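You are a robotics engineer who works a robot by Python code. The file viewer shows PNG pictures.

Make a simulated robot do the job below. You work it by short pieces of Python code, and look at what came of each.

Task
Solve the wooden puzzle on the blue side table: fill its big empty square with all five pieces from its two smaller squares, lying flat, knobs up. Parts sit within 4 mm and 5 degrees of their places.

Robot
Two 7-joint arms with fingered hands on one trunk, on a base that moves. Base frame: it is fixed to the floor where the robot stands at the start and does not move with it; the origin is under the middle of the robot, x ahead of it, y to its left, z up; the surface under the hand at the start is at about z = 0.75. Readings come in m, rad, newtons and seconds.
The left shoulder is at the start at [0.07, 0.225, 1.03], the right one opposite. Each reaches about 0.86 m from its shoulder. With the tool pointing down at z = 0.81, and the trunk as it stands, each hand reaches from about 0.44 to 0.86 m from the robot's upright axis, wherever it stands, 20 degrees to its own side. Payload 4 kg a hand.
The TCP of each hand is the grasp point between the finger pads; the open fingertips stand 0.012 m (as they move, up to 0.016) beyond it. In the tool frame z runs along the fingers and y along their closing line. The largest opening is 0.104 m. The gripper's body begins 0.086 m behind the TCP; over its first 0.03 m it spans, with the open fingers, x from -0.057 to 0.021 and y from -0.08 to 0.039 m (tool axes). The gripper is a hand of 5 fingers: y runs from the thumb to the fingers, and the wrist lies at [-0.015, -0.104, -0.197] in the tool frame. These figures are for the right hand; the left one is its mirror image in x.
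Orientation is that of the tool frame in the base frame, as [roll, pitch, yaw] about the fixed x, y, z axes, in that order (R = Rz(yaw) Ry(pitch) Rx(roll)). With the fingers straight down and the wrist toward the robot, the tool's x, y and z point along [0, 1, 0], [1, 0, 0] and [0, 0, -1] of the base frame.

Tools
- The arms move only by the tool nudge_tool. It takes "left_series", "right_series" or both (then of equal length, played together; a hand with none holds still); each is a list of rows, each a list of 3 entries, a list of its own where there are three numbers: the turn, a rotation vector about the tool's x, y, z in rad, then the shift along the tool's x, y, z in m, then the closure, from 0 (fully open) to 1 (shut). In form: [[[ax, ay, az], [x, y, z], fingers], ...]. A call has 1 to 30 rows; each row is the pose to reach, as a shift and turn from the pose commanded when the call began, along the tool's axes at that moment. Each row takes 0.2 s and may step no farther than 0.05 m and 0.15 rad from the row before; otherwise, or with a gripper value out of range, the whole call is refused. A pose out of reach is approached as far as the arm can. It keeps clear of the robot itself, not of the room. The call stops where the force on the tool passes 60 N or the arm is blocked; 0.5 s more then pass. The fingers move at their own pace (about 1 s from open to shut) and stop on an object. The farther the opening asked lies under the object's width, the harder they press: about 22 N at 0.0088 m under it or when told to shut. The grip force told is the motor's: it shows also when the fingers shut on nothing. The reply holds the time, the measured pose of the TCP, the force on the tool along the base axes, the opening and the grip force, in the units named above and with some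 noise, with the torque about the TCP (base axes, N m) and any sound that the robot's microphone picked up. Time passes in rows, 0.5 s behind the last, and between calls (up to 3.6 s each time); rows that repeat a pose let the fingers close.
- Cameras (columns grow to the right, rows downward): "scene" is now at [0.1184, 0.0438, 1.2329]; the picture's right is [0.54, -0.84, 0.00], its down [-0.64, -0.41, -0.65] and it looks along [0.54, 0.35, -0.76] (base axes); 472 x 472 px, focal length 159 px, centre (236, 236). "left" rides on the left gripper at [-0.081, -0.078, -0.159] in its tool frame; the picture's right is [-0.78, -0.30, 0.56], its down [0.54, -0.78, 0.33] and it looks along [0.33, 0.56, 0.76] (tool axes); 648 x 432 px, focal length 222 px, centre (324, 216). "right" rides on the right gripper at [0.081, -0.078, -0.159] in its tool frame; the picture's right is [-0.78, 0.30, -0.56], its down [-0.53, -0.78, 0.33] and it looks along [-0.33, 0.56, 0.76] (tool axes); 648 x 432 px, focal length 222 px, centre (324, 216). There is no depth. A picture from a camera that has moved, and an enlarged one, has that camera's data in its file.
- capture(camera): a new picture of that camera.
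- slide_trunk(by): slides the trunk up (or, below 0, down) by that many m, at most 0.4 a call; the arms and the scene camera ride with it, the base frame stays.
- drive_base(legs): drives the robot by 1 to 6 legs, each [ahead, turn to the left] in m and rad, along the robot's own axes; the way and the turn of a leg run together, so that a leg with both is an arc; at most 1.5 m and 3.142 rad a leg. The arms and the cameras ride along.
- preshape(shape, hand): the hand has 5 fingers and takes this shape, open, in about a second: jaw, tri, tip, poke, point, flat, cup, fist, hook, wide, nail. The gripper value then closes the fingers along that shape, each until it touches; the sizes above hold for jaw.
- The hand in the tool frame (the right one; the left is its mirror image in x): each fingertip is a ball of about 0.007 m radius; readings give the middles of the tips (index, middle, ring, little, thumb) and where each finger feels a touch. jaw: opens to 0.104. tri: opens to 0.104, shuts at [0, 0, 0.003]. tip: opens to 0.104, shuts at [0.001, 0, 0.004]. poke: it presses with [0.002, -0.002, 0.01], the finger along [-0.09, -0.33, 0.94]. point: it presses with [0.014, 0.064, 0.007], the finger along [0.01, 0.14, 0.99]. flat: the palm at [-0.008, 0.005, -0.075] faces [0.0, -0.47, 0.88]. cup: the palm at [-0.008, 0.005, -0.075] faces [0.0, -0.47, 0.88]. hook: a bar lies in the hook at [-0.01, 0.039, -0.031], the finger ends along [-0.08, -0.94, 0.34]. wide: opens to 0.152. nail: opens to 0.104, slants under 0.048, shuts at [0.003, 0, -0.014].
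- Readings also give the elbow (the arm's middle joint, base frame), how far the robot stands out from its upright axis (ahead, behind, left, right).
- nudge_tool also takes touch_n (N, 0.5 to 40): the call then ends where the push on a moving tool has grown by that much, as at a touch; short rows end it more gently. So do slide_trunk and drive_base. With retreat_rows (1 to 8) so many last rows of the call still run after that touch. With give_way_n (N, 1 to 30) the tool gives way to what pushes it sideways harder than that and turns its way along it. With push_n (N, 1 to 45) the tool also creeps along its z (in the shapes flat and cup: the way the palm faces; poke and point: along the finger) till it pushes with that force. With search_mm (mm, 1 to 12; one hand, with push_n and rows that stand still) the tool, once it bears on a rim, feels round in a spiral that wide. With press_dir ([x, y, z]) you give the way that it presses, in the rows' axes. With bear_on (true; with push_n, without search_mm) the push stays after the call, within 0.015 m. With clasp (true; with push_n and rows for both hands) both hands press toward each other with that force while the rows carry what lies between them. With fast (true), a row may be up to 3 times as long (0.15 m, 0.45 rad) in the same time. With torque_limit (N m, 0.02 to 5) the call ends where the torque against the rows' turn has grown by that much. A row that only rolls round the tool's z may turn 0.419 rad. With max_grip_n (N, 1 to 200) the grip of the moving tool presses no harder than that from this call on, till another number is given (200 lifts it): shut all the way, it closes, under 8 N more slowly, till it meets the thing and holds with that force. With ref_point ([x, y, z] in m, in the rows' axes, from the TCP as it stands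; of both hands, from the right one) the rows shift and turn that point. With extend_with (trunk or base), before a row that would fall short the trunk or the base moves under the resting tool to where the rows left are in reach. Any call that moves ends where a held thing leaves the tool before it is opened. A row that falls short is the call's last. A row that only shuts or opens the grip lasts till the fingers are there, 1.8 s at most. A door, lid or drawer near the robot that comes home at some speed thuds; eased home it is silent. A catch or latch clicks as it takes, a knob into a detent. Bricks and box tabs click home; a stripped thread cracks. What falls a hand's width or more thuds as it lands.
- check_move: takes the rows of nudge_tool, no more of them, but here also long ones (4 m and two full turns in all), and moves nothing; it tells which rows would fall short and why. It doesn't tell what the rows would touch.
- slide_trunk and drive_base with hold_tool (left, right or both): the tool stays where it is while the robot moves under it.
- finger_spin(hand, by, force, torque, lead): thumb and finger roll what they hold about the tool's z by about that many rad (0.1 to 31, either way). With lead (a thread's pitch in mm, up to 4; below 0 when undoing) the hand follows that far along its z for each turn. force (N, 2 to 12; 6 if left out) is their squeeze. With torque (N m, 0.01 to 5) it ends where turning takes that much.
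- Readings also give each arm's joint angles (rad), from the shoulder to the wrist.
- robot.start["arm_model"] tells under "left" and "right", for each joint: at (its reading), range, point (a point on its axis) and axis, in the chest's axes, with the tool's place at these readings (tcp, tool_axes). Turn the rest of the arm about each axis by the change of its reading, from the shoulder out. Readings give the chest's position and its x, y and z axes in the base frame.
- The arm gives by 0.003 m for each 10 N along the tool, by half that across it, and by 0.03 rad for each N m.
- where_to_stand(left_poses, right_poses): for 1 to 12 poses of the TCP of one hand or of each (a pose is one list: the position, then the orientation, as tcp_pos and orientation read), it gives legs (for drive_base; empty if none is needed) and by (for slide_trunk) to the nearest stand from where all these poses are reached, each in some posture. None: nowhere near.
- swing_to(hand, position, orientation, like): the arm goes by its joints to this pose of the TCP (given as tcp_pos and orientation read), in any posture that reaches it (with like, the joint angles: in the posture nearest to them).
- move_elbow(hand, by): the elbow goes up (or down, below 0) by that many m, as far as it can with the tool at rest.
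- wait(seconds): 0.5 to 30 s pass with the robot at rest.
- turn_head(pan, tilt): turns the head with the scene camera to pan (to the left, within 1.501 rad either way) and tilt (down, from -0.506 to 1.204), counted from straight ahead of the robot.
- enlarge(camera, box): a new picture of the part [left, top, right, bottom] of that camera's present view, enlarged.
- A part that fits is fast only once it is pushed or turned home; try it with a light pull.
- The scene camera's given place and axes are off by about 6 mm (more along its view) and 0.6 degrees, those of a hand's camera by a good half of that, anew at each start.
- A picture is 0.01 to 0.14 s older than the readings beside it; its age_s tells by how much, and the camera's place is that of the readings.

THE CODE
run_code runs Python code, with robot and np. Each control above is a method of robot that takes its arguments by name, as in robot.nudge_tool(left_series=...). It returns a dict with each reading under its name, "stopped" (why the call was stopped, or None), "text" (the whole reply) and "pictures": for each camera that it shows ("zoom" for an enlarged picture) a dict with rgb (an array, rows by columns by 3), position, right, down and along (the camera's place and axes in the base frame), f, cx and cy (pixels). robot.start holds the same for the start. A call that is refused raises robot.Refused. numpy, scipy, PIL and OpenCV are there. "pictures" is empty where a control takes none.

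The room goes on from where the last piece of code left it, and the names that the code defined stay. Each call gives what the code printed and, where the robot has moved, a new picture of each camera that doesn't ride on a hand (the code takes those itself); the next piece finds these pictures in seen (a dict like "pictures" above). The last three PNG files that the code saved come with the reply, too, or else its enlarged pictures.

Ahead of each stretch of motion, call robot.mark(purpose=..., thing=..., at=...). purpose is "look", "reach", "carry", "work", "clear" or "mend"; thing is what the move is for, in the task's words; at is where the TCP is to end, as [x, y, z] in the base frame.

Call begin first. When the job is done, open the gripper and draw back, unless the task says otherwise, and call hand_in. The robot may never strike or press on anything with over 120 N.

Request:
begin()

```text
The code runs in /workdir/runs/start0.
t: 0.0
left_tcp_pos: [0.3233, 0.4553, 1.0033]
left_orientation: [-3.141, 0.001, 1.572]
left_wrist_force: [-0.5, -0.6, 0.0]
left_moment: [0.01, 0.02, 0.03]
left_grip_width: 0.1038
left_gripper_force: 0.0
left_shape: jaw
left_fingertips: [[-0.0064, 0.0583, 0.0035], [0.0115, 0.0598, 0.0047], [0.0276, 0.0601, -0.0002], [0.0429, 0.0568, -0.0191], [-0.0002, -0.0587, 0.0024]]
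left_joint angles: [-0.452, 1.272, 1.363, 2.175, 1.6, -1.85, 0.323]
left_elbow: [0.0384, 0.5458, 0.9596]
right_tcp_pos: [0.4336, 0.0752, 1.0821]
right_orientation: [3.141, -0.001, 1.572]
right_wrist_force: [-0.4, 0.1, 0.4]
right_moment: [0.01, 0.0, 0.01]
right_grip_width: 0.1036
right_gripper_force: 0.1
right_shape: jaw
right_fingertips: [[0.0061, 0.0578, 0.0029], [-0.0107, 0.0588, 0.0041], [-0.0287, 0.0593, -0.0006], [-0.0429, 0.0572, -0.0197], [0.0008, -0.0585, 0.0021]]
right_joint angles: [2.11, 0.108, -1.326, 1.674, -1.655, 1.812, -1.599]
right_elbow: [0.3518, -0.2424, 1.2057]
trunk travel left (down, up): [-0.525, 0.415]
robot x, y, heading: [0.0025, -0.002, 0.0]
stands out: [0.511, 0.27, 0.609, 0.308]
chest position: [-0.0005, 0.0012, 1.03]
chest axes: [[1.0, 0.0, -0.0001], [0.0, 1.0, -0.0002], [0.0001, 0.0002, 1.0]]
head pan, tilt: [0.567, 0.869]
at 0 s; pictures: scene
```

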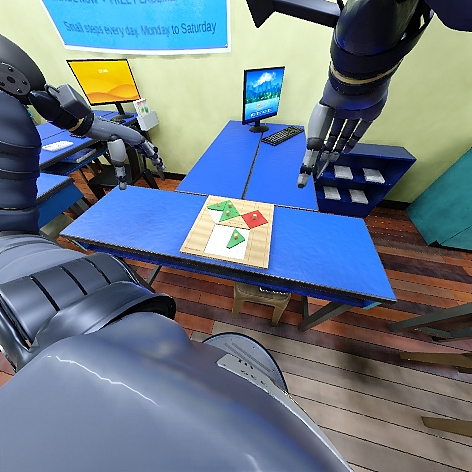

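```python
print(robot.start.keys())
r=robot.enlarge(camera="scene", box=[170,180,290,280])
print(r['text'])
z=r['pictures']['zoom']; print({k:v for k,v in z.items() if k!='rgb'}, z['rgb'].shape)
from PIL import Image
Image.fromarray(z['rgb']).save('z.png')
for c in ['left','right']:
    r=robot.capture(camera=c); p=r['pictures'][c]; print({k:v for k,v in p.items() if k!='rgb'})
    Image.fromarray(p['rgb']).save(c+'.png')
print(robot.start['arm_model'])
```

```text
dict_keys(['stopped', 'text', 't', 'left_tcp_pos', 'left_orientation', 'left_wrist_force', 'left_moment', 'left_grip_width', 'left_gripper_force', 'left_shape', 'left_fingertips', 'left_joint angles', 'left_elbow', 'right_tcp_pos', 'right_orientation', 'right_wrist_force', 'right_moment', 'right_grip_width', 'right_gripper_force', 'right_shape', 'right_fingertips', 'right_joint angles', 'right_elbow', 'trunk travel left (down, up)', 'robot x, y, heading', 'stands out', 'chest position', 'chest axes', 'head pan, tilt', 'pictures', 'arm_model'])
3.93 times; it has an f, cx and cy of its own
{'position': array([0.1184, 0.0438, 1.2329]), 'right': array([ 5.374e-01, -8.433e-01,  1.000e-04]), 'down': array([-0.6441, -0.4105, -0.6455]), 'along': array([ 0.5444,  0.3468, -0.7638]), 'f': 623.8, 'cx': 259.6, 'cy': 259.6, 'age_s': 0.105} (472, 472, 3)
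{'position': array([0.2452, 0.3744, 1.1606]), 'right': array([-0.2971, -0.7765, -0.5559]), 'down': array([-0.776 ,  0.5355, -0.3333]), 'along': array([ 0.5564,  0.3324, -0.7615]), 'f': 221.6, 'cx': 324.0, 'cy': 216.0, 'age_s': 0.11}
{'position': array([0.3567, 0.1551, 1.2391]), 'right': array([ 0.2956, -0.7766,  0.5562]), 'down': array([-0.7774, -0.534 , -0.3323]), 'along': array([ 0.5551, -0.3342, -0.7616]), 'f': 221.6, 'cx': 324.0, 'cy': 216.0, 'age_s': 0.11}
{'left': {'at': [-0.45274, 1.272, 1.3638, 2.17503, 1.59977, -1.85005, 0.32323], 'range': [[-1.15192, 2.96706], [-0.40143, 2.56563], [-2.56563, 2.56563], [0.03491, 2.51327], [-2.86234, 2.86234], [-2.00713, 2.00713], [-3.00197, 3.00197]], 'point': [[0.0699, 0.1548, 0.0001], [0.0699, 0.2248, 0.0001], [0.0571, 0.3194, -0.0261], [0.0393, 0.5459, -0.0721], [0.0996, 0.5346, 0.0083], [0.2181, 0.4701, 0.1703], [0.2512, 0.4701, 0.1264]], 'axis': [[0.0, -1.0, -0.0002], [0.8993, 0.0001, -0.4373], [0.1287, -0.9558, 0.2645], [0.7943, -0.0603, -0.6046], [-0.5618, 0.306, -0.7686], [-0.2543, -0.948, -0.1915], [-0.6019, 0.0001, 0.7986]], 'slides': [False, False, False, False, False, False, False], 'tcp': [0.3225, 0.4551, -0.0269], 'tool_axes': [[0.0007, 1.0, 0.0004], [1.0, -0.0007, 0.0001], [0.0001, 0.0004, -1.0]]}, 'right': {'at': [2.11063, 0.10821, -1.32715, 1.6736, -1.65387, 1.81165, -1.59855], 'range': [[-1.15192, 2.96706], [-0.40143, 2.56563], [-2.56563, 2.56563], [0.03491, 2.51327], [-2.86234, 2.86234], [-2.00713, 2.00713], [-3.00197, 3.00197]], 'point': [[0.0699, -0.1552, 0.0], [0.0699, -0.2252, 0.0], [0.1543, -0.2359, 0.0506], [0.3506, -0.2416, 0.1739], [0.3555, -0.1455, 0.2051], [0.3299, 0.0591, 0.2488], [0.363, 0.0591, 0.2049]], 'axis': [[0.0, -1.0, -0.0002], [0.514, 0.0002, -0.8578], [0.8527, -0.1081, 0.511], [-0.5212, -0.24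, 0.819], [-0.1214, 0.9707, 0.2072], [-0.7986, 0.0285, -0.6012], [0.6014, 0.0, -0.7989]], 'slides': [False, False, False, False, False, False, False], 'tcp': [0.4342, 0.0742, 0.0515], 'tool_axes': [[0.0006, 1.0, 0.0005], [1.0, -0.0006, -0.0005], [-0.0005, 0.0005, -1.0]]}}
at 0 s; pictures: z.png, left.png, right.png
```

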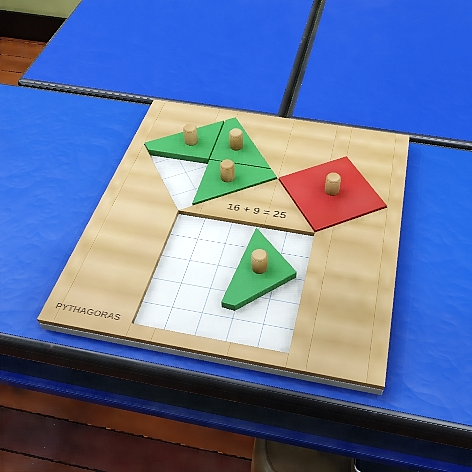

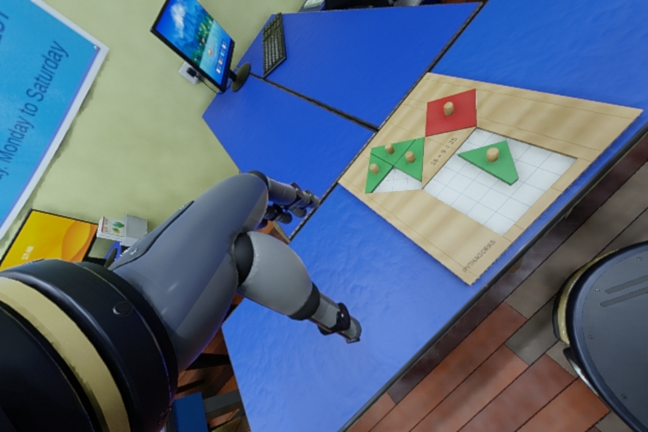

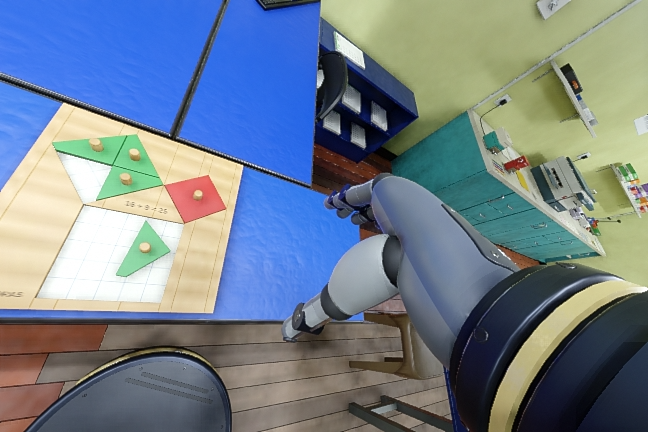

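```python
import pickle
def save(p,name,scale=1):
    im=Image.fromarray(p['rgb'])
    if scale!=1: im=im.resize((int(im.width*scale),int(im.height*scale)),Image.LANCZOS)
    im.save(name)
def info(p): return {k:v for k,v in p.items() if k!='rgb'}
S=robot.enlarge(camera="scene", box=[178,190,276,272])['pictures']['zoom']; print(info(S),S['rgb'].shape)
L=robot.enlarge(camera="left", box=[335,65,645,290])['pictures']['zoom']; print(info(L),L['rgb'].shape)
R=robot.enlarge(camera="right", box=[0,95,260,320])['pictures']['zoom']; print(info(R),R['rgb'].shape)
save(S,'S.png',2);save(L,'L.png',2);save(R,'R.png',2)
```

```text
{'position': array([0.1184, 0.0438, 1.2329]), 'right': array([ 5.374e-01, -8.433e-01,  1.000e-04]), 'down': array([-0.6441, -0.4105, -0.6455]), 'along': array([ 0.5444,  0.3468, -0.7638]), 'f': 763.9, 'cx': 279.3, 'cy': 260.1, 'age_s': 0.105} (472, 472, 3)
{'position': array([0.2452, 0.3744, 1.1606]), 'right': array([-0.2971, -0.7765, -0.5559]), 'down': array([-0.776 ,  0.5355, -0.3333]), 'along': array([ 0.5564,  0.3324, -0.7615]), 'f': 425.5, 'cx': 25.9, 'cy': 289.9, 'age_s': 0.11} (432, 648, 3)
{'position': array([0.3567, 0.1551, 1.2391]), 'right': array([ 0.2956, -0.7766,  0.5562]), 'down': array([-0.7774, -0.534 , -0.3323]), 'along': array([ 0.5551, -0.3342, -0.7616]), 'f': 425.5, 'cx': 622.1, 'cy': 232.3, 'age_s': 0.11} (432, 648, 3)
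at 0 s; pictures: S.png, L.png, R.png
```

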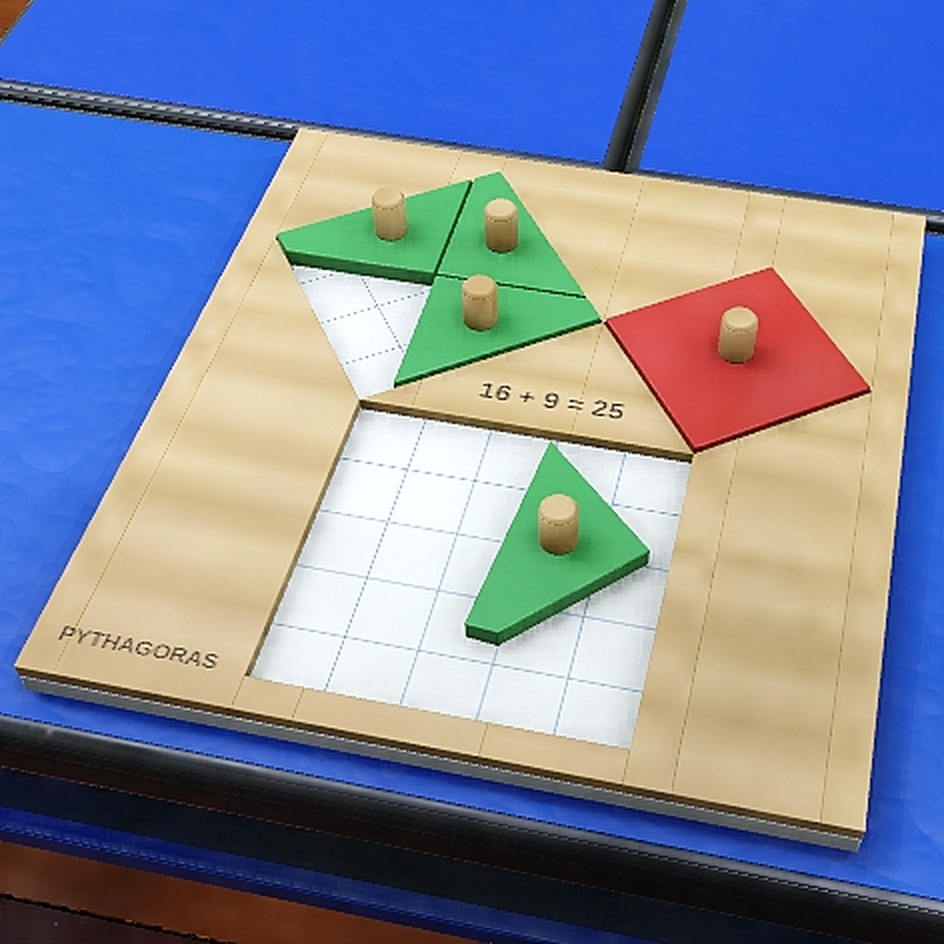

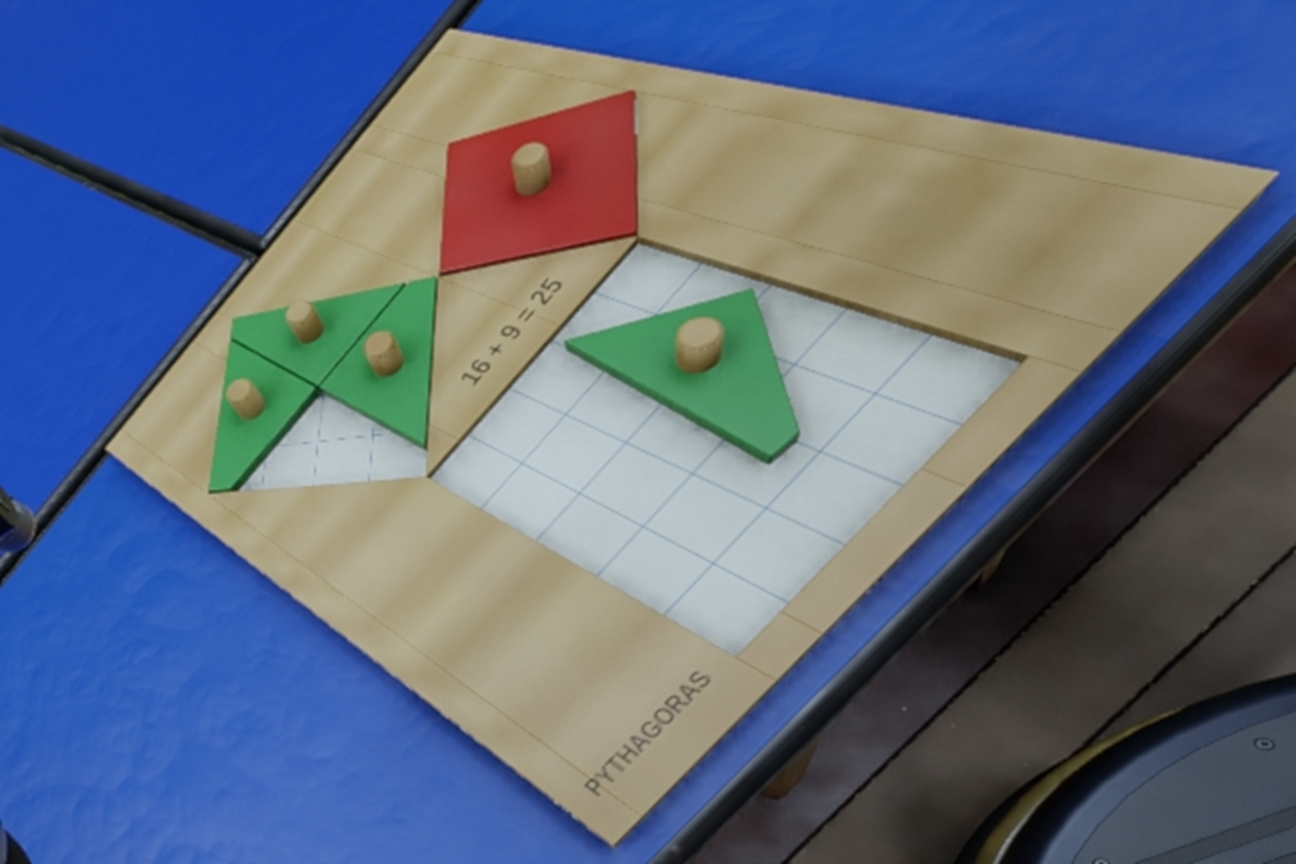

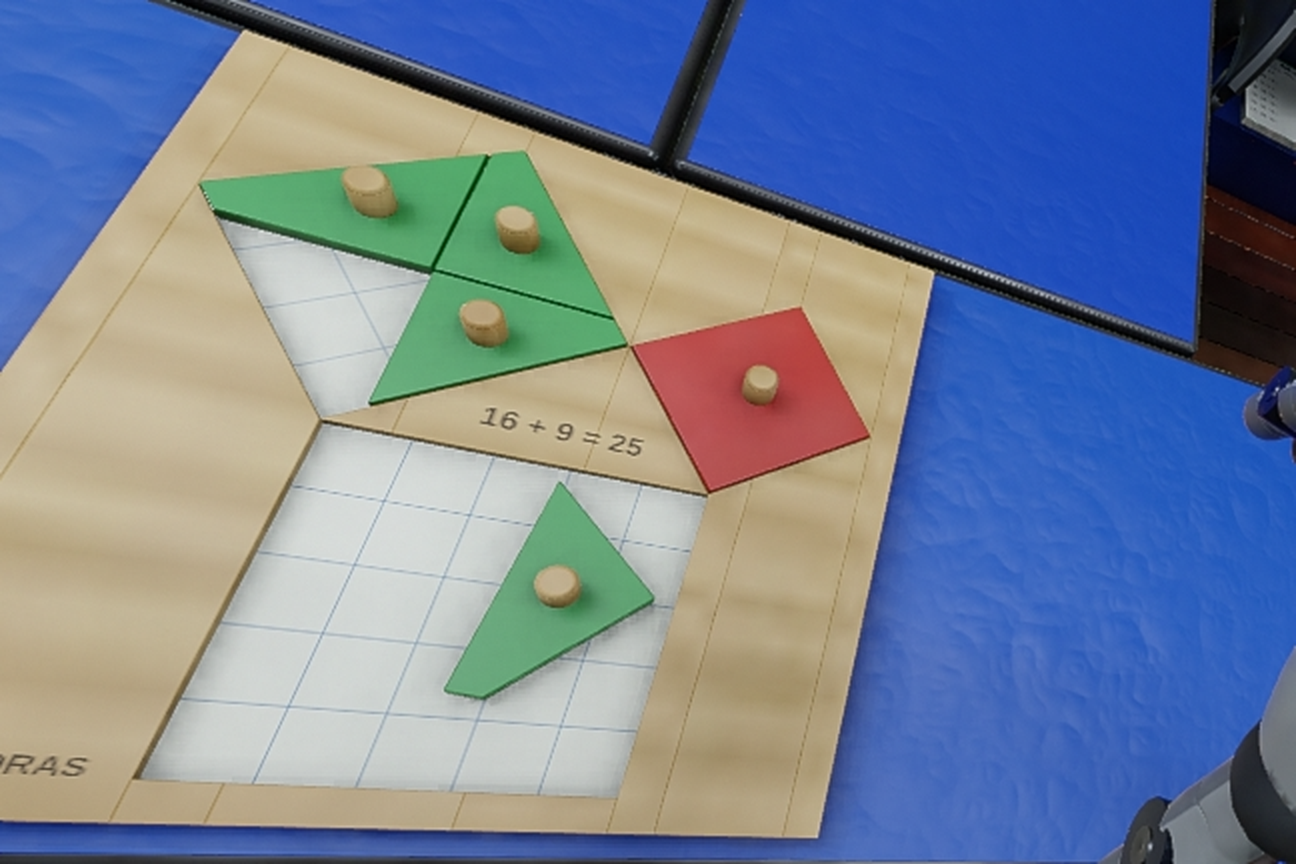

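```python
def ray(p,uv,scale=1):
    u=uv[0]/scale; v=uv[1]/scale
    d=np.array(p['along'])+ (u-p['cx'])/p['f']*np.array(p['right'])+(v-p['cy'])/p['f']*np.array(p['down'])
    return np.array(p['position']),d/np.linalg.norm(d)
def tri(rays):
    A=np.zeros((3,3));b=np.zeros(3)
    for o,d in rays:
        M=np.eye(3)-np.outer(d,d);A+=M;b+=M@o
    x=np.linalg.solve(A,b)
    return x,[np.linalg.norm(np.cross(x-o,d)) for o,d in rays]
def proj(p,X,scale=1):
    d=np.array(X)-p['position']
    z=d@p['along']
    return np.stack([(d@p['right'])/z*p['f']+p['cx'],(d@p['down'])/z*p['f']+p['cy']],-1)*scale
F={'bFL':[(299,128),(106,447),(244,31)],'bFR':[(926,214),(451,29),(934,271)],'bNL':[(15,667),(614,846),None],'bNR':[(865,833),(1278,172),(818,838)],
'sFL':[(360,401),(428,477),(321,420)],'sFR':[(693,456),(637,240),(708,494)],'sNL':[(247,675),(738,655),(134,778)],'sNR':[(629,749),(1028,356),(618,798)],
'k1':[(388,197),(241,391),(364,180)],'k2':[(500,209),(300,313),(515,219)],'k3':[(479,286),(380,344),(481,314)],'kr':[(739,319),(531,154),(761,380)],'k4':[(558,507),(701,333),(556,583)],
'r_a':[(607,321),(441,272),(633,347)],'r_b':[(773,267),(449,144),(801,307)],'r_c':[(870,388),(634,90),(870,436)],'r_d':[(696,448),(636,233),(709,490)],
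'g4a':[(551,442),(565,343),(560,482)],'g4b':[(649,551),(752,289),(654,599)],'g4c':[(498,631),(798,434),(484,697)],'g4d':[(466,625),(769,457),(444,690)],
'gT':[(500,171),(233,318),(526,151)],'gL':[(277,236),(209,491),(200,184)],'gR':[(601,319),(437,277),(626,344)],'gC':[(436,273),(317,386),(433,268)]}
cams=[S,L,R]
np.set_printoptions(precision=4,suppress=True,linewidth=160)
P={}
for k,v in F.items():
    x,e=tri([ray(c,uv,2) for c,uv in zip(cams,v) if uv]); P[k]=x
    print(k,x,np.array(e))
for a,b in [('sFL','sFR'),('sFR','sNR'),('sNR','sNL'),('sNL','sFL'),('r_a','r_b'),('r_b','r_c'),('bFL','bFR'),('bFR','bNR')]:
    d=P[b]-P[a];print(a,b,np.linalg.norm(d),np.degrees(np.arctan2(d[1],d[0])))
```

```text
bFL [0.5725 0.4719 0.7915] [0.0086 0.0016 0.0098]
bFR [0.6726 0.1968 0.79  ] [0.0054 0.0041 0.0061]
bNL [0.2783 0.3713 0.7867] [0.0026 0.0026]
bNR [0.382  0.0888 0.7786] [0.0024 0.0013 0.0034]
sFL [0.448  0.3437 0.7842] [0.0063 0.0014 0.0074]
sFR [0.4953 0.2165 0.7819] [0.0045 0.0025 0.0058]
sNL [0.3213 0.2983 0.7805] [0.0055 0.0005 0.0059]
sNR [0.3676 0.1698 0.7795] [0.0038 0.0013 0.0048]
k1 [0.5339 0.3907 0.8099] [0.007  0.0023 0.0081]
k2 [0.554 0.346 0.809] [0.0065 0.0027 0.0077]
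k3 [0.5092 0.3265 0.808 ] [0.006  0.0022 0.0073]
kr [0.5485 0.2272 0.8086] [0.0046 0.0026 0.0061]
k4 [0.4277 0.2368 0.8047] [0.0046 0.0019 0.0059]
r_a [0.5384 0.2822 0.7883] [0.0052 0.0023 0.0067]
r_b [0.6046 0.2385 0.7893] [0.0053 0.0034 0.0065]
r_c [0.5618 0.1721 0.7874] [0.0042 0.0029 0.0056]
r_d [0.4961 0.2163 0.7859] [0.0042 0.0025 0.0054]
g4a [0.4685 0.2659 0.7855] [0.0051 0.0023 0.0065]
g4b [0.4424 0.206  0.7848] [0.004  0.0019 0.0054]
g4c [0.3822 0.2332 0.783 ] [0.0047 0.0018 0.0059]
g4d [0.3794 0.2453 0.7822] [0.0044 0.0012 0.0054]
gT [0.5953 0.3735 0.7915] [0.0072 0.0027 0.0087]
gL [0.5065 0.4327 0.7895] [0.0076 0.0014 0.0088]
gR [0.5378 0.285  0.7883] [0.0053 0.0025 0.0066]
gC [0.5233 0.3591 0.7898] [0.0064 0.002  0.0078]
sFL sFR 0.13575545505610254 -69.616426751836
sFR sNR 0.13596485496647243 -159.90629495633934
sNR sNL 0.1366124268561829 109.81697689001318
sNL sFL 0.13464948901833645 19.722365306011643
r_a r_b 0.07934002751348 -33.437594281522514
r_b r_c 0.07901739790756232 -122.81981463123097
bFL bFR 0.29272502408887574 -70.01587160390089
bFR bNR 0.31017977526210916 -159.6171136199283
at 0 s; pictures: none, as the robot has not moved
```

```python
from scipy.optimize import least_squares
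from scipy.spatial.transform import Rotation as Rot
def adj(p,e):
    q=dict(p); Rm=Rot.from_rotvec(e[3:6]).as_matrix()
    q['position']=np.array(p['position'])+e[:3]
    A=np.array([p['right'],p['down'],p['along']]).T
    U,_,Vt=np.linalg.svd(A);A=Rm@U@Vt
    q['right'],q['down'],q['along']=A.T
    return q
keys=list(F)
grp={k:('b' if k[0] in 'bs' else 'k' if k[0]=='k' else 'p') for k in keys}
def unpack(x):
    e=x[:18].reshape(3,6); zs=dict(zip('bkp',x[18:21])); xy=x[21:].reshape(-1,2)
    return e,{k:np.r_[xy[i],zs[grp[k]]] for i,k in enumerate(keys)}
def res(x):
    e,X=unpack(x); out=[]
    cs=[adj(c,ee) for c,ee in zip(cams,e)]
    for k in keys:
        for c,uv in zip(cs,F[k]):
            if uv: out+=list((proj(c,X[k],2)-np.array(uv)-0.5)/1.0)
    for ee,(sp,sr) in zip(e,[(0.004,0.007),(0.0023,0.004),(0.0023,0.004)]):
        out+=list(ee[:3]/sp)+list(ee[3:]/sr)
    return np.array(out)
x0=np.r_[np.zeros(18),0.783,0.808,0.787,np.array([P[k][:2] for k in keys]).ravel()]
sol=least_squares(res,x0,x_scale=0.001)
E,P=unpack(sol.x); print(E, np.std(sol.fun))
C=np.linalg.inv(sol.jac.T@sol.jac); print(np.sqrt(np.diag(C))[18:25])
for k in keys: print(k,P[k])
for a,b in [('sFL','sFR'),('sFR','sNR'),('sNR','sNL'),('sNL','sFL'),('r_a','r_b'),('r_b','r_c'),('r_c','r_d'),('r_d','r_a'),('bFL','bFR'),('bFR','bNR'),('g4b','g4a'),('g4b','g4c'),('g4c','g4d'),('g4d','g4a'),('gT','gL'),('gT','gR')]:
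    d=P[b]-P[a];print(a,b,round(np.linalg.norm(d),4),round(np.degrees(np.arctan2(d[1],d[0])),1))
```

```text
[[ 0.0031  0.0005 -0.0059 -0.0129  0.0098 -0.0108]
 [-0.0006  0.0005 -0.0006 -0.0017  0.0038  0.0021]
 [-0.0004 -0.0007  0.0025  0.0021 -0.0006  0.001 ]] 0.6869337028386187
[0.0048 0.0046 0.0048 0.004  0.0033 0.0051 0.0021]
bFL [0.5864 0.4796 0.7678]
bFR [0.6892 0.1924 0.7678]
bNL [0.2804 0.37   0.7678]
bNR [0.3829 0.0832 0.7678]
sFL [0.453  0.344  0.7678]
sFR [0.5001 0.2131 0.7678]
sNL [0.3218 0.2969 0.7678]
sNR [0.3686 0.1656 0.7678]
k1 [0.5436 0.3935 0.791 ]
k2 [0.5637 0.3469 0.791 ]
k3 [0.5167 0.3266 0.791 ]
kr [0.5574 0.2242 0.791 ]
k4 [0.4311 0.2341 0.791 ]
r_a [0.547 0.281 0.77 ]
r_b [0.6162 0.2358 0.77  ]
r_c [0.5705 0.1673 0.77  ]
r_d [0.5019 0.2129 0.77  ]
g4a [0.4735 0.2639 0.77  ]
g4b [0.4462 0.2024 0.77  ]
g4c [0.384  0.2303 0.77  ]
g4d [0.3809 0.2426 0.77  ]
gT [0.6084 0.3762 0.77  ]
gL [0.5151 0.4367 0.77  ]
gR [0.5464 0.2839 0.77  ]
gC [0.5324 0.3609 0.77  ]
sFL sFR 0.1391 -70.2
sFR sNR 0.1398 -160.2
sNR sNL 0.1394 109.6
sNL sFL 0.1394 19.7
r_a r_b 0.0826 -33.1
r_b r_c 0.0823 -123.7
r_c r_d 0.0824 146.4
r_d r_a 0.0816 56.5
bFL bFR 0.305 -70.3
bFR bNR 0.3252 -160.4
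g4b g4a 0.0673 66.0
g4b g4c 0.0681 155.8
g4c g4d 0.0127 104.2
g4d g4a 0.095 12.9
gT gL 0.1112 147.0
gT gR 0.1112 -123.9
at 0 s; pictures: none, as the robot has not moved
```

```python
def Rtool(yaw):  # fingers straight down
    return Rot.from_euler('xyz',[np.pi,0,yaw]).as_matrix()
def row(p0,R0,p,Rm,c):
    return [list(map(float,Rot.from_matrix(R0.T@Rm).as_rotvec())),list(map(float,R0.T@(np.array(p)-p0))),float(c)]
st=robot.start
pts={'k4':(0.431,0.234),'t4':(0.467,0.225),'k3':(0.517,0.327),'t3':(0.437,0.310),'k2':(0.564,0.347),'t2':(0.353,0.283),'k1':(0.544,0.394),'t1':(0.380,0.198),'kr':(0.557,0.224),'tr':(0.411,0.255)}
AM=st['arm_model']
def fk(hand,q,dz=0):
    m=AM[hand]; T=np.eye(4); pts_=[]
    for i in range(7):
        Rm=Rot.from_rotvec(np.array(m['axis'][i])/np.linalg.norm(m['axis'][i])*(q[i]-m['at'][i])).as_matrix()
        p=np.array(m['point'][i]); A=np.eye(4);A[:3,:3]=Rm;A[:3,3]=p-Rm@p
        pts_.append(T[:3,:3]@p+T[:3,3]+[0,0,1.03+dz]); T=T@A
    return T[:3,:3]@np.array(m['tcp'])+T[:3,3]+[0,0,1.03+dz], T[:3,:3]@np.array(m['tool_axes']).T, np.array(pts_)
def ik(hand,p,Rm,q0,dz=0):
    rg=np.array(AM[hand]['range']); mid=rg.mean(1); hw=(rg[:,1]-rg[:,0])/2
    def f(q):
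        a,b,_=fk(hand,q,dz)
        return np.r_[(a-p)*100,Rot.from_matrix(b@Rm.T).as_rotvec()*30,0.1*((q-mid)/hw)**5,0.01*(q-q0)]
    s=least_squares(f,np.clip(q0,rg[:,0]+1e-3,rg[:,1]-1e-3),bounds=(rg[:,0],rg[:,1]))
    return s.x,np.linalg.norm(s.fun[:6]),np.minimum(s.x-rg[:,0],rg[:,1]-s.x)
q0=np.array(st['left_joint angles'])
for dz in [0,0.1,0.2]:
  for yaw in [30,60,90,120]:
    o=[]
    for k,v in pts.items():
        q,e,mg=ik('left',np.r_[v,0.785],Rtool(np.radians(yaw)),q0,dz)
        o.append(f"{k}:{'X' if e>0.05 else ''}{mg.min():.2f}j{mg.argmin()+1}")
    print(dz,yaw,' '.join(o))
p0=np.array(st['left_tcp_pos']);R0=Rot.from_euler('xyz',st['left_orientation']).as_matrix()
for yaw in [45,90]:
    rows=[row(p0,R0,np.r_[v,0.785],Rtool(np.radians(yaw)),0.6) for v in pts.values()]
    print(yaw,robot.check_move(left_series=rows)['text'])
```

```text
0 30 k4:0.37j4 t4:0.49j4 k3:0.69j6 t3:0.51j4 k2:0.08j1 t2:0.20j4 k1:0.63j6 t1:0.16j4 kr:0.08j1 tr:0.33j4
0 60 k4:0.19j4 t4:0.31j4 k3:0.43j1 t3:0.31j4 k2:0.28j1 t2:0.01j4 k1:0.35j1 t1:X0.00j4 kr:0.20j1 tr:0.15j4
0 90 k4:0.09j4 t4:0.21j4 k3:0.42j1 t3:0.17j4 k2:0.33j1 t2:X0.00j4 k1:0.44j1 t1:X0.00j4 kr:0.16j1 tr:0.03j4
0 120 k4:0.11j4 t4:0.24j4 k3:0.30j1 t3:0.14j4 k2:0.24j1 t2:X0.00j4 k1:0.35j1 t1:X0.00j4 kr:0.06j1 tr:0.04j4
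0.1 30 k4:0.48j4 t4:0.59j4 k3:0.76j6 t3:0.61j4 k2:0.72j6 t2:0.31j4 k1:0.70j6 t1:0.28j4 kr:0.76j6 tr:0.44j4
0.1 60 k4:0.30j4 t4:0.41j4 k3:0.70j4 t3:0.41j4 k2:0.83j6 t2:0.14j4 k1:0.84j6 t1:0.13j4 kr:0.00j1 tr:0.26j4
0.1 90 k4:0.21j4 t4:0.00j1 k3:0.56j4 t3:0.20j1 k2:0.06j1 t2:0.02j4 k1:0.13j1 t1:0.06j4 kr:X0.00j1 tr:0.16j4
0.1 120 k4:0.23j4 t4:0.35j4 k3:0.53j4 t3:0.26j4 k2:0.60j6 t2:0.00j4 k1:0.65j6 t1:0.10j4 kr:0.51j6 tr:0.16j4
0.2 30 k4:0.67j4 t4:0.79j4 k3:0.81j6 t3:0.80j4 k2:0.77j6 t2:0.52j4 k1:0.75j6 t1:0.49j4 kr:0.82j6 tr:0.64j4
0.2 60 k4:0.51j4 t4:0.61j4 k3:0.90j4 t3:0.62j4 k2:0.91j6 t2:0.37j4 k1:0.91j6 t1:0.36j4 kr:0.86j2 tr:0.48j4
0.2 90 k4:0.43j4 t4:0.53j4 k3:0.75j4 t3:0.49j4 k2:0.90j2 t2:0.27j4 k1:0.95j4 t1:0.30j4 kr:0.78j2 tr:0.38j4
0.2 120 k4:0.45j4 t4:0.55j4 k3:0.68j6 t3:0.47j4 k2:0.74j6 t2:0.25j4 k1:0.78j6 t1:0.34j4 kr:0.60j6 tr:0.39j4
45 every row is in reach
left fingertips at the last pose, as now bent (base frame): [[0.447, 0.21, 0.781], [0.46, 0.221, 0.78], [0.472, 0.232, 0.784], [0.481, 0.245, 0.803], [0.368, 0.297, 0.782]]
90 left hand would fall short: row 6, 8 (row 6: joint 4 at its end (1 is at the shoulder); short by 0.041 m and 0.0 rad; another posture of the arm reaches the last pose; with extend_with the robot looks for a place from which the rows are in reach)
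left fingertips at the last pose, as now bent (base frame): [[0.468, 0.249, 0.781], [0.469, 0.266, 0.78], [0.47, 0.283, 0.785], [0.467, 0.298, 0.804], [0.351, 0.255, 0.782]]
at 0 s; pictures: scene
```

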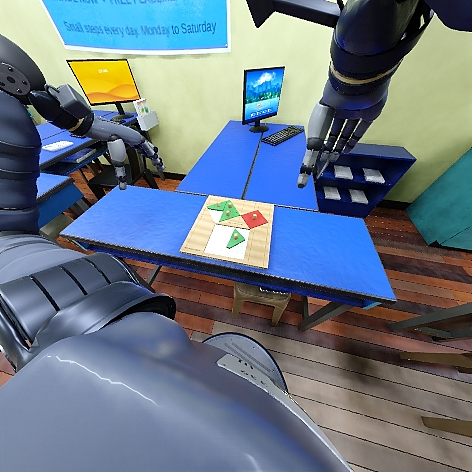

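```python
LOG=[]
def pose(r,h='left'):
    return np.array(r[h+'_tcp_pos']),Rot.from_euler('xyz',r[h+'_orientation']).as_matrix()
CMD={'p':p0.copy(),'R':Rtool(np.pi/2),'c':0.0}
def show(r):
    print('stopped',r['stopped'])
    for k in r:
        if k.startswith('left_') or k in('t','chest position') or 'sound' in k or 'touch' in k: print(' ',k,r[k])
def path(wps,yaw=None,c=None,v=0.16,w=0.5,nmin=3,cspan=(0,1)):
    # smooth eased path through waypoints (corners rounded by the caller), list of (p,R,c)
    Pn=np.array([CMD['p']]+[np.array(x,float) for x in wps]); s=np.r_[0,np.cumsum(np.linalg.norm(np.diff(Pn,axis=0),axis=1))]
    R1=CMD['R'] if yaw is None else (Rtool(np.radians(yaw)) if np.isscalar(yaw) else yaw)
    rv=Rot.from_matrix(CMD['R'].T@R1).as_rotvec(); c1=CMD['c'] if c is None else c
    n=int(max(nmin,np.ceil(max(s[-1]/v,np.linalg.norm(rv)/w)*1.5/0.2)))
    out=[]
    for i in range(1,n+1):
        t=i/n; u=t*t*(3-2*t)
        p=np.array([np.interp(u*s[-1],s,Pn[:,j]) for j in range(3)]) if s[-1]>1e-9 else Pn[-1]
        uc=np.clip((t-cspan[0])/(cspan[1]-cspan[0]),0,1)
        out.append((p,CMD['R']@Rot.from_rotvec(rv*u).as_matrix(),CMD['c']+(c1-CMD['c'])*uc))
    return out
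def play(seq,**kw):
    rows=[row(CMD['p'],CMD['R'],*x) for x in seq]
    r=robot.nudge_tool(left_series=rows,**kw)
    if r['stopped'] is None: CMD['p'],CMD['R'],CMD['c']=seq[-1][0].copy(),seq[-1][1].copy(),seq[-1][2]
    else:
        CMD['p'],CMD['R']=pose(r); CMD['c']=seq[-1][2]
    LOG.append(r); return r
robot.mark(purpose="reach",thing="loose green piece",at=[0.431,0.234,0.84])
r=robot.preshape(shape='tri',hand='left'); print(r['left_fingertips'],r['left_tcp_pos'],r['left_orientation'])
seq=path([(0.431,0.234,0.84)],yaw=25,c=0.62,v=0.2,w=0.6); print(len(seq))
r=play(seq); print(r['text']); print(r['pictures'].keys())
A1=robot.capture(camera='left'); save(A1['pictures']['left'],'a.png',2)
```

```text
[[-0.0091, 0.0582, 0.0032], [0.0092, 0.0585, 0.004], [0.0252, -0.0066, -0.052], [0.0368, -0.0081, -0.0558], [-0.0002, -0.0587, 0.0024]] [0.3232, 0.4554, 1.0033] [-3.141, 0.001, 1.572]
15
t: 4.4
left_tcp_pos: [0.4301, 0.2338, 0.8397]
left_orientation: [-3.14, -0.002, 0.438]
left_wrist_force: [0.1, -0.5, -0.1]
left_moment: [-0.03, 0.0, 0.01]
left_grip_width: 0.0394
left_gripper_force: 0.0
left_shape: tri
left_fingertips: [[-0.0096, 0.0254, 0.0044], [0.0087, 0.0259, 0.0044], [0.0249, -0.0072, -0.0561], [0.0358, -0.008, -0.0616], [-0.0001, -0.0269, 0.0036]]
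left_joint angles: [-0.859, 1.894, 0.773, 2.126, 1.991, -0.777, -0.504]
left_elbow: [0.1672, 0.5301, 1.0949]
right_tcp_pos: [0.4336, 0.0754, 1.0821]
right_orientation: [3.141, -0.001, 1.572]
right_wrist_force: [-0.1, -0.1, -0.6]
right_moment: [0.01, 0.0, -0.02]
right_grip_width: 0.1036
right_gripper_force: 0.0
right_shape: jaw
right_fingertips: [[0.0061, 0.0578, 0.0029], [-0.0107, 0.0588, 0.0041], [-0.0287, 0.0593, -0.0006], [-0.0429, 0.0572, -0.0197], [0.0008, -0.0585, 0.0021]]
right_joint angles: [2.11, 0.108, -1.328, 1.674, -1.655, 1.81, -1.597]
right_elbow: [0.3518, -0.2424, 1.2057]
left joints allow a turn about the tool's z of: [2.967, -2.793]
trunk travel left (down, up): [-0.525, 0.415]
robot x, y, heading: [0.0025, -0.002, 0.0]
stands out: [0.511, 0.27, 0.61, 0.308]
chest position: [0.0002, 0.0009, 1.0308]
chest axes: [[1.0, 0.0, 0.0], [0.0, 1.0, -0.0002], [0.0, 0.0002, 1.0]]
head pan, tilt: [0.567, 0.869]
dict_keys([])
at 4 s; pictures: scene, a.png
```

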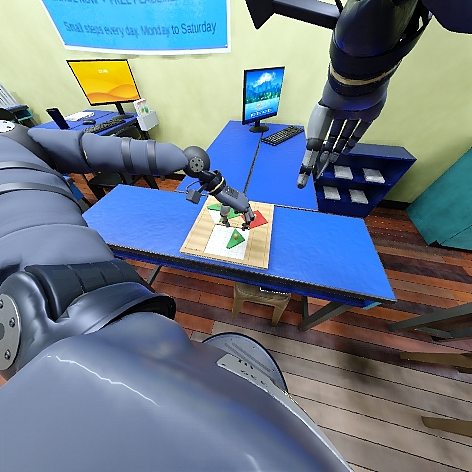

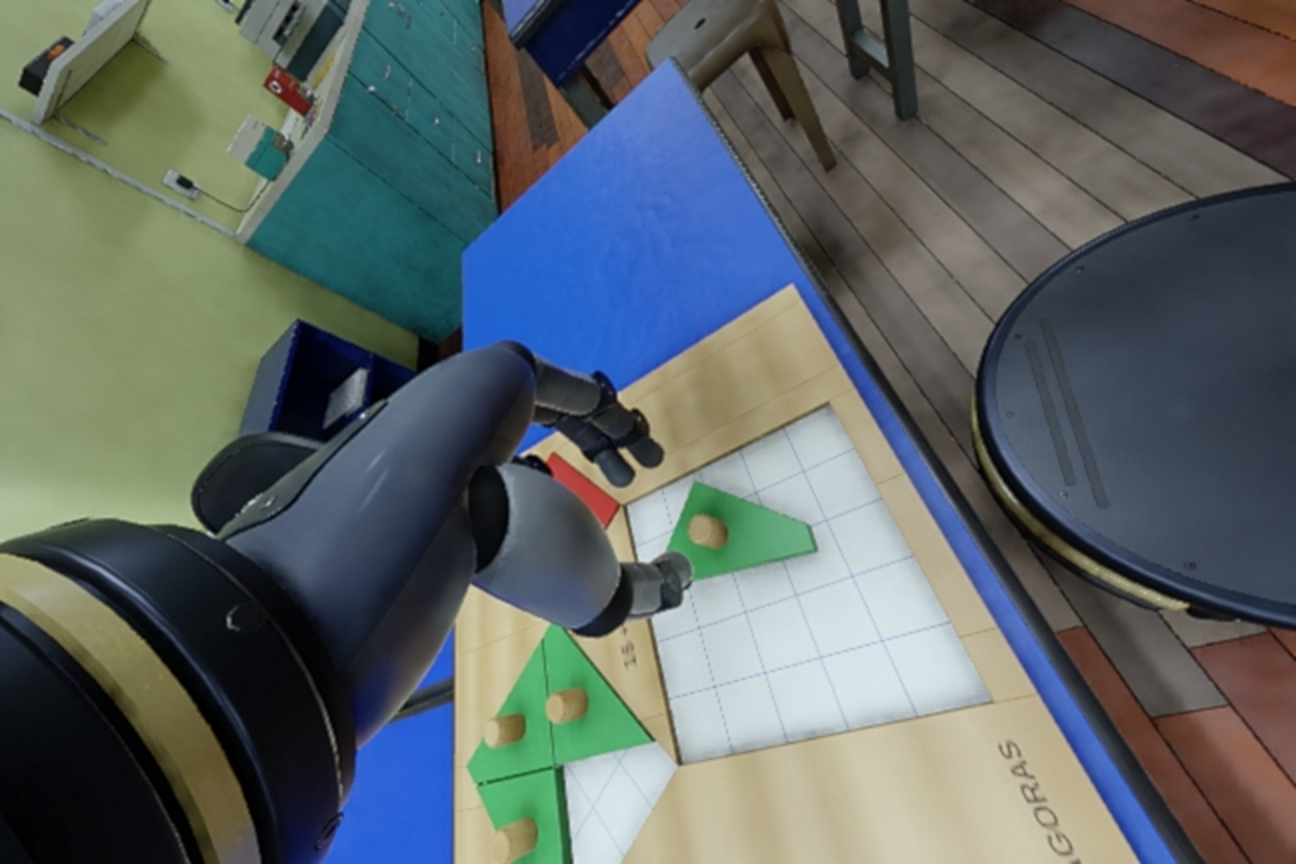

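```python
def shot(cam,box=None):
    r=robot.enlarge(camera=cam,box=box) if box is not None else robot.capture(camera=cam)
    p=dict(r['pictures']['zoom' if box is not None else cam]); p['cam']=cam
    return p
a1=shot('left',[295,170,520,400]); print(info(a1)); save(a1,'a.png',2)
a2=shot('left',[220,295,425,432]); save(a2,'b.png',2); print(info(a2))
print(A1.keys())
print(info(A1['pictures']['left']))
for i in range(3): print(info(shot('left')))
```

```text
{'position': array([0.3239, 0.2688, 0.9978]), 'right': array([-0.8284, -0.0596, -0.557 ]), 'down': array([ 0.1545,  0.9314, -0.3296]), 'along': array([ 0.5384, -0.359 , -0.7623]), 'f': 416.2, 'cx': 167.2, 'cy': 86.4, 'age_s': 0.093, 'cam': 'left'}
{'position': array([0.3239, 0.2688, 0.9978]), 'right': array([-0.8284, -0.0596, -0.557 ]), 'down': array([ 0.1545,  0.9314, -0.3296]), 'along': array([ 0.5384, -0.359 , -0.7623]), 'f': 698.7, 'cx': 328.7, 'cy': -249.1, 'age_s': 0.093, 'cam': 'left'}
dict_keys(['stopped', 'text', 'taken', 'pictures'])
{'position': array([0.3239, 0.2688, 0.9978]), 'right': array([-0.8284, -0.0596, -0.557 ]), 'down': array([ 0.1545,  0.9314, -0.3296]), 'along': array([ 0.5384, -0.359 , -0.7623]), 'f': 221.6, 'cx': 324.0, 'cy': 216.0, 'age_s': 0.093}
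{'position': array([0.3239, 0.2688, 0.9978]), 'right': array([-0.8284, -0.0596, -0.557 ]), 'down': array([ 0.1545,  0.9314, -0.3296]), 'along': array([ 0.5384, -0.359 , -0.7623]), 'f': 221.6, 'cx': 324.0, 'cy': 216.0, 'age_s': 0.093, 'cam': 'left'}
{'position': array([0.3239, 0.2688, 0.9978]), 'right': array([-0.8284, -0.0596, -0.557 ]), 'down': array([ 0.1545,  0.9314, -0.3296]), 'along': array([ 0.5384, -0.359 , -0.7623]), 'f': 221.6, 'cx': 324.0, 'cy': 216.0, 'age_s': 0.093, 'cam': 'left'}
{'position': array([0.3239, 0.2688, 0.9978]), 'right': array([-0.8284, -0.0596, -0.557 ]), 'down': array([ 0.1545,  0.9314, -0.3296]), 'along': array([ 0.5384, -0.359 , -0.7623]), 'f': 221.6, 'cx': 324.0, 'cy': 216.0, 'age_s': 0.093, 'cam': 'left'}
at 4 s; pictures: a.png, b.png
```

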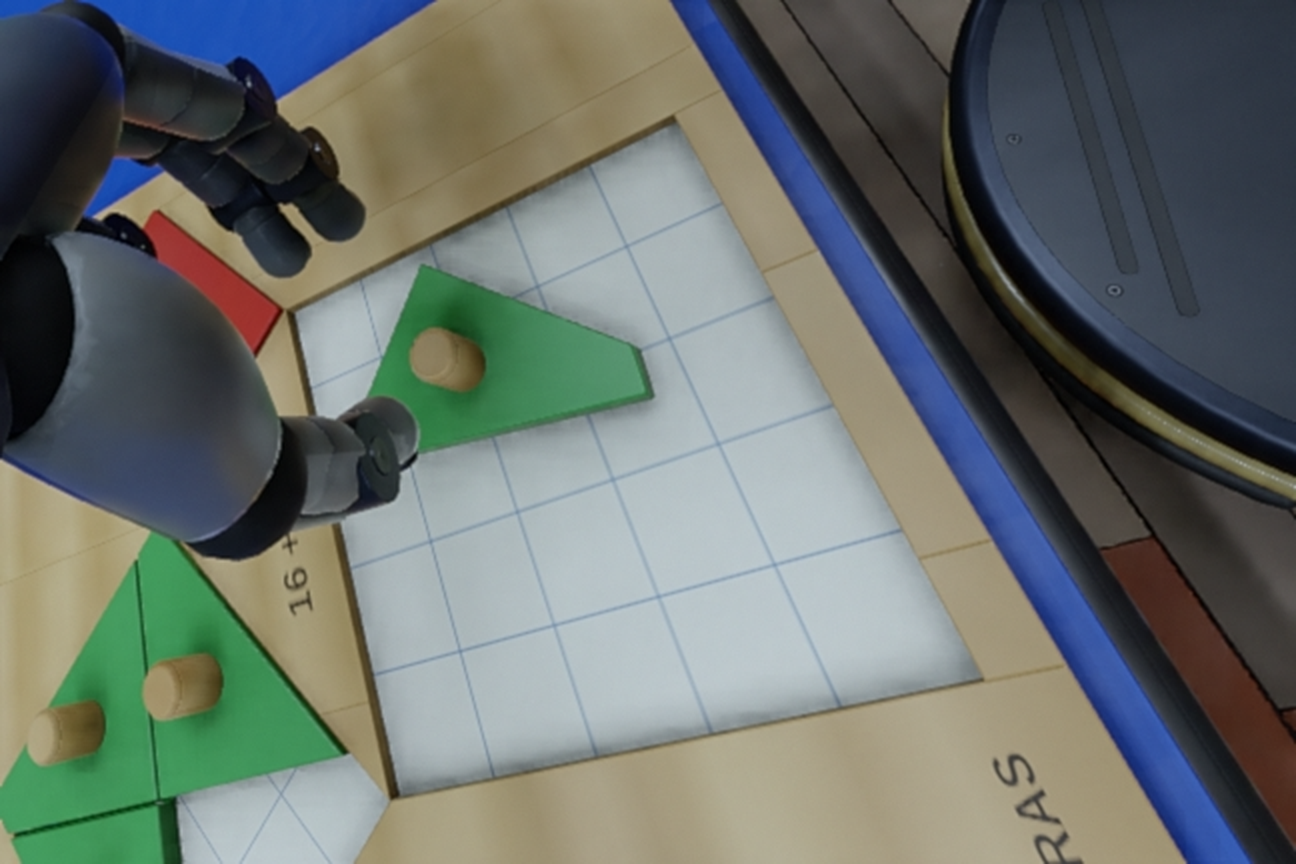

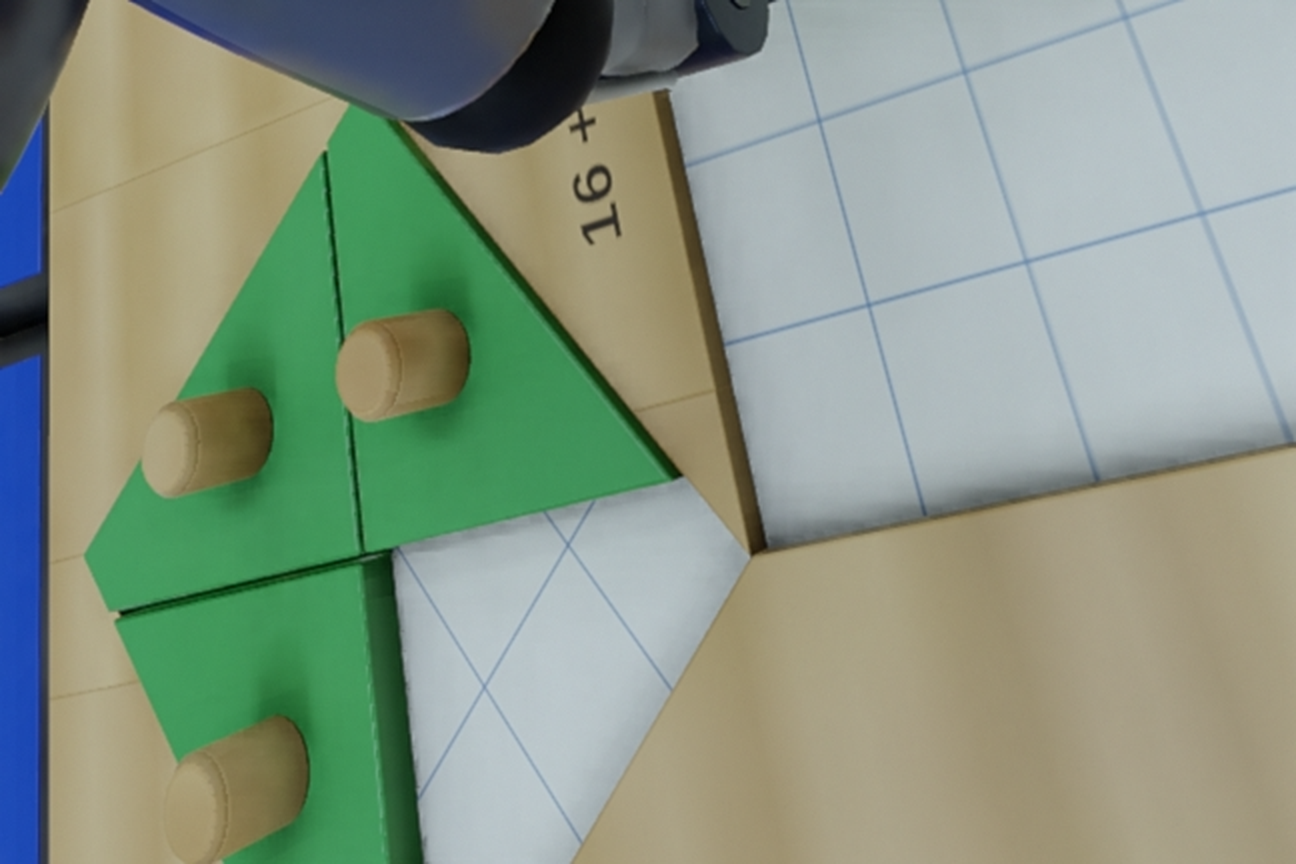

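```python
import cv2
from scipy.ndimage import map_coordinates, gaussian_filter, gaussian_filter1d
S['cam']='scene';L['cam']='left';R['cam']='right'
CAMT={'left':(np.array([-0.081,-0.078,-0.159]),)}
def axes(p):
    A=np.array([p['right'],p['down'],p['along']]).T; U,_,Vt=np.linalg.svd(A); return U@Vt
def adjc(p,e,d=None):
    # e: mount error in the camera's own axes; d: per-stand pose noise in base axes
    A=axes(p); q=dict(p); q['position']=np.array(p['position'])+A@e[:3]; A=A@Rot.from_rotvec(e[3:6]).as_matrix()
    if d is not None:
        q['position']=q['position']+d[:3]; A=Rot.from_rotvec(d[3:6]).as_matrix()@A
    q['right'],q['down'],q['along']=A.T; return q
OBS=[]  # (picture, stand id, {name:uv at 2x})
for i,c in enumerate(cams): OBS.append((c,c['cam']+'0',{k:v[i] for k,v in F.items() if v[i]}))
OBS.append((a1,'left1',{'sFL':(390,799),'sFR':(287,312),'sNR':(675,116),'sNL':(984,681),'k4':(432,356),'k3':(165,692),'k2':(46,738),'g4b':(421,265),'g4c':(633,346),'g4d':(645,394),'r_d':(281,308),'r_c':(158,210),
 'G11':(460,652),'G21':(555,625),'G31':(659,596),'G41':(775,564),'G12':(431,541),'G22':(518,511),'G32':(613,479),'G42':(718,444),'G43':(669,339),'G44':(627,247),'G34':(538,287)}))
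OBS.append((a2,'left1',{'sFL':(751,555),'k3':(366,371),'k2':(168,450),'k1':(190,806),'gT':(84,555),'G11':(869,305),'G21':(1026,261),'G31':(1203,212),'G12':(819,121),'G22':(966,71),'G32':(1126,17)}))
def b2w(B,xy,z):
    c,s=np.cos(B[2]),np.sin(B[2]); xy=np.array(xy,float)
    return np.stack([B[0]+c*xy[...,0]-s*xy[...,1],B[1]+s*xy[...,0]+c*xy[...,1],np.zeros(xy.shape[:-1])+z],-1)
free=[k for k in keys if k[0]!='s']
def bundle():
    stands=sorted({o[1] for o in OBS})
    def un(x):
        e=dict(zip(['scene','left','right'],x[:18].reshape(3,6))); B=x[18:21]; h,u,zb,zp,zk,zf=x[21:27]
        n=27+2*len(free); xy=x[27:n].reshape(-1,2); d=dict(zip(stands,x[n:].reshape(-1,6)))
        X={k:np.r_[xy[i],{'b':zb,'k':zk}.get(k[0],zp)] for i,k in enumerate(free)}
        for k,s in {'sFL':(1,1),'sFR':(1,-1),'sNL':(-1,1),'sNR':(-1,-1)}.items(): X[k]=b2w(B,np.array(s)*h,zb)
        for i in range(1,5):
            for j in range(1,5): X[f'G{i}{j}']=b2w(B,((2.5-i)*u,(2.5-j)*u),zf)
        return e,B,x[21:27],X,d
    def res(x):
        e,B,g,X,d=un(x); out=[]
        for p,sid,ob in OBS:
            q=adjc(p,e[p['cam']],d[sid]); ks=list(ob)
            out.append((proj(q,np.array([X[k] for k in ks]),2)-np.array([ob[k] for k in ks])-0.5).ravel())
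        for c,(sp,sr) in zip(e,[(0.004,0.007),(0.0023,0.004),(0.0023,0.004)]): out+= [e[c][:3]/sp,e[c][3:]/sr]
        for s in d: out+=[d[s][:3]/0.0003,d[s][3:]/0.001]
        return np.concatenate(out)
    x0=np.r_[np.zeros(18),0.411,0.255,np.radians(19.7),0.0697,0.0278,0.768,0.770,0.791,0.762,np.array([P[k][:2] for k in free]).ravel(),np.zeros(6*len(stands))]
    sol=least_squares(res,x0,x_scale=0.001,loss='soft_l1',f_scale=1.5)
    sd=np.sqrt(np.diag(np.linalg.inv(sol.jac.T@sol.jac)))
    print('rms',np.std(sol.fun),'sd',sd[18:27])
    return un(sol.x)
E,B,G,X,D=bundle(); print(E,B,np.degrees(B[2]),G,D)
for k in X:
    if k[0]!='G': print(k,X[k])
r1=LOG[-1]; pt,Rt=pose(r1)
tips=pt+np.array(r1['left_fingertips'])@Rt.T
print(proj(a1,tips,2)[[0,1,4]],proj(adjc(a1,E['left']),tips,2)[[0,1,4]])
print(Rt.T@(a1['position']-pt))
```

```text
rms 0.8428544521064719 sd [0.0012 0.0009 0.003  0.0003 0.0002 0.0026 0.0025 0.0025 0.0026]
{'scene': array([ 0.0001,  0.0001,  0.0069, -0.0164,  0.011 ,  0.0052]), 'left': array([ 0.0011,  0.0022, -0.0002, -0.0002,  0.0028, -0.0031]), 'right': array([ 0.0012, -0.0001, -0.0025, -0.0005, -0.0027, -0.0001])} [0.4086 0.2546 0.3437] 19.69046747686943 [0.0692 0.0277 0.7716 0.7735 0.7942 0.766 ] {'left0': array([-0.    , -0.    ,  0.    , -0.0002,  0.001 ,  0.0001]), 'left1': array([ 0.    ,  0.    , -0.    , -0.0008, -0.0003, -0.    ]), 'right0': array([-0.    , -0.    ,  0.    ,  0.0001,  0.0001,  0.    ]), 'scene0': array([ 0.    ,  0.    , -0.    , -0.0001,  0.0001, -0.0002])}
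bFL [0.5824 0.4771 0.7716]
bFR [0.6844 0.1926 0.7716]
bNL [0.2792 0.3689 0.7716]
bNR [0.3809 0.0845 0.7716]
k1 [0.5409 0.3918 0.7942]
k2 [0.56   0.3458 0.7942]
k3 [0.5136 0.326  0.7942]
kr [0.5541 0.2242 0.7942]
k4 [0.429  0.2343 0.7942]
r_a [0.5436 0.2805 0.7735]
r_b [0.6123 0.2356 0.7735]
r_c [0.5668 0.1678 0.7735]
r_d [0.4987 0.2129 0.7735]
g4a [0.4708 0.2636 0.7735]
g4b [0.4439 0.2027 0.7735]
g4c [0.3818 0.2303 0.7735]
g4d [0.3791 0.2426 0.7735]
gT [0.6044 0.3751 0.7735]
gL [0.512  0.4349 0.7735]
gR [0.5431 0.2834 0.7735]
gC [0.5292 0.3598 0.7735]
sFL [0.4504 0.3431 0.7716]
sFR [0.4971 0.2128 0.7716]
sNL [0.3201 0.2965 0.7716]
sNR [0.3667 0.1662 0.7716]
[[352.8882 223.6938]
 [295.6478 259.2117]
 [391.5578 443.8248]] [[346.008  214.4732]
 [288.8502 250.0647]
 [383.275  433.0324]]
[-0.081  -0.077  -0.1581]
at 4 s; pictures: none, as the robot has not moved
```

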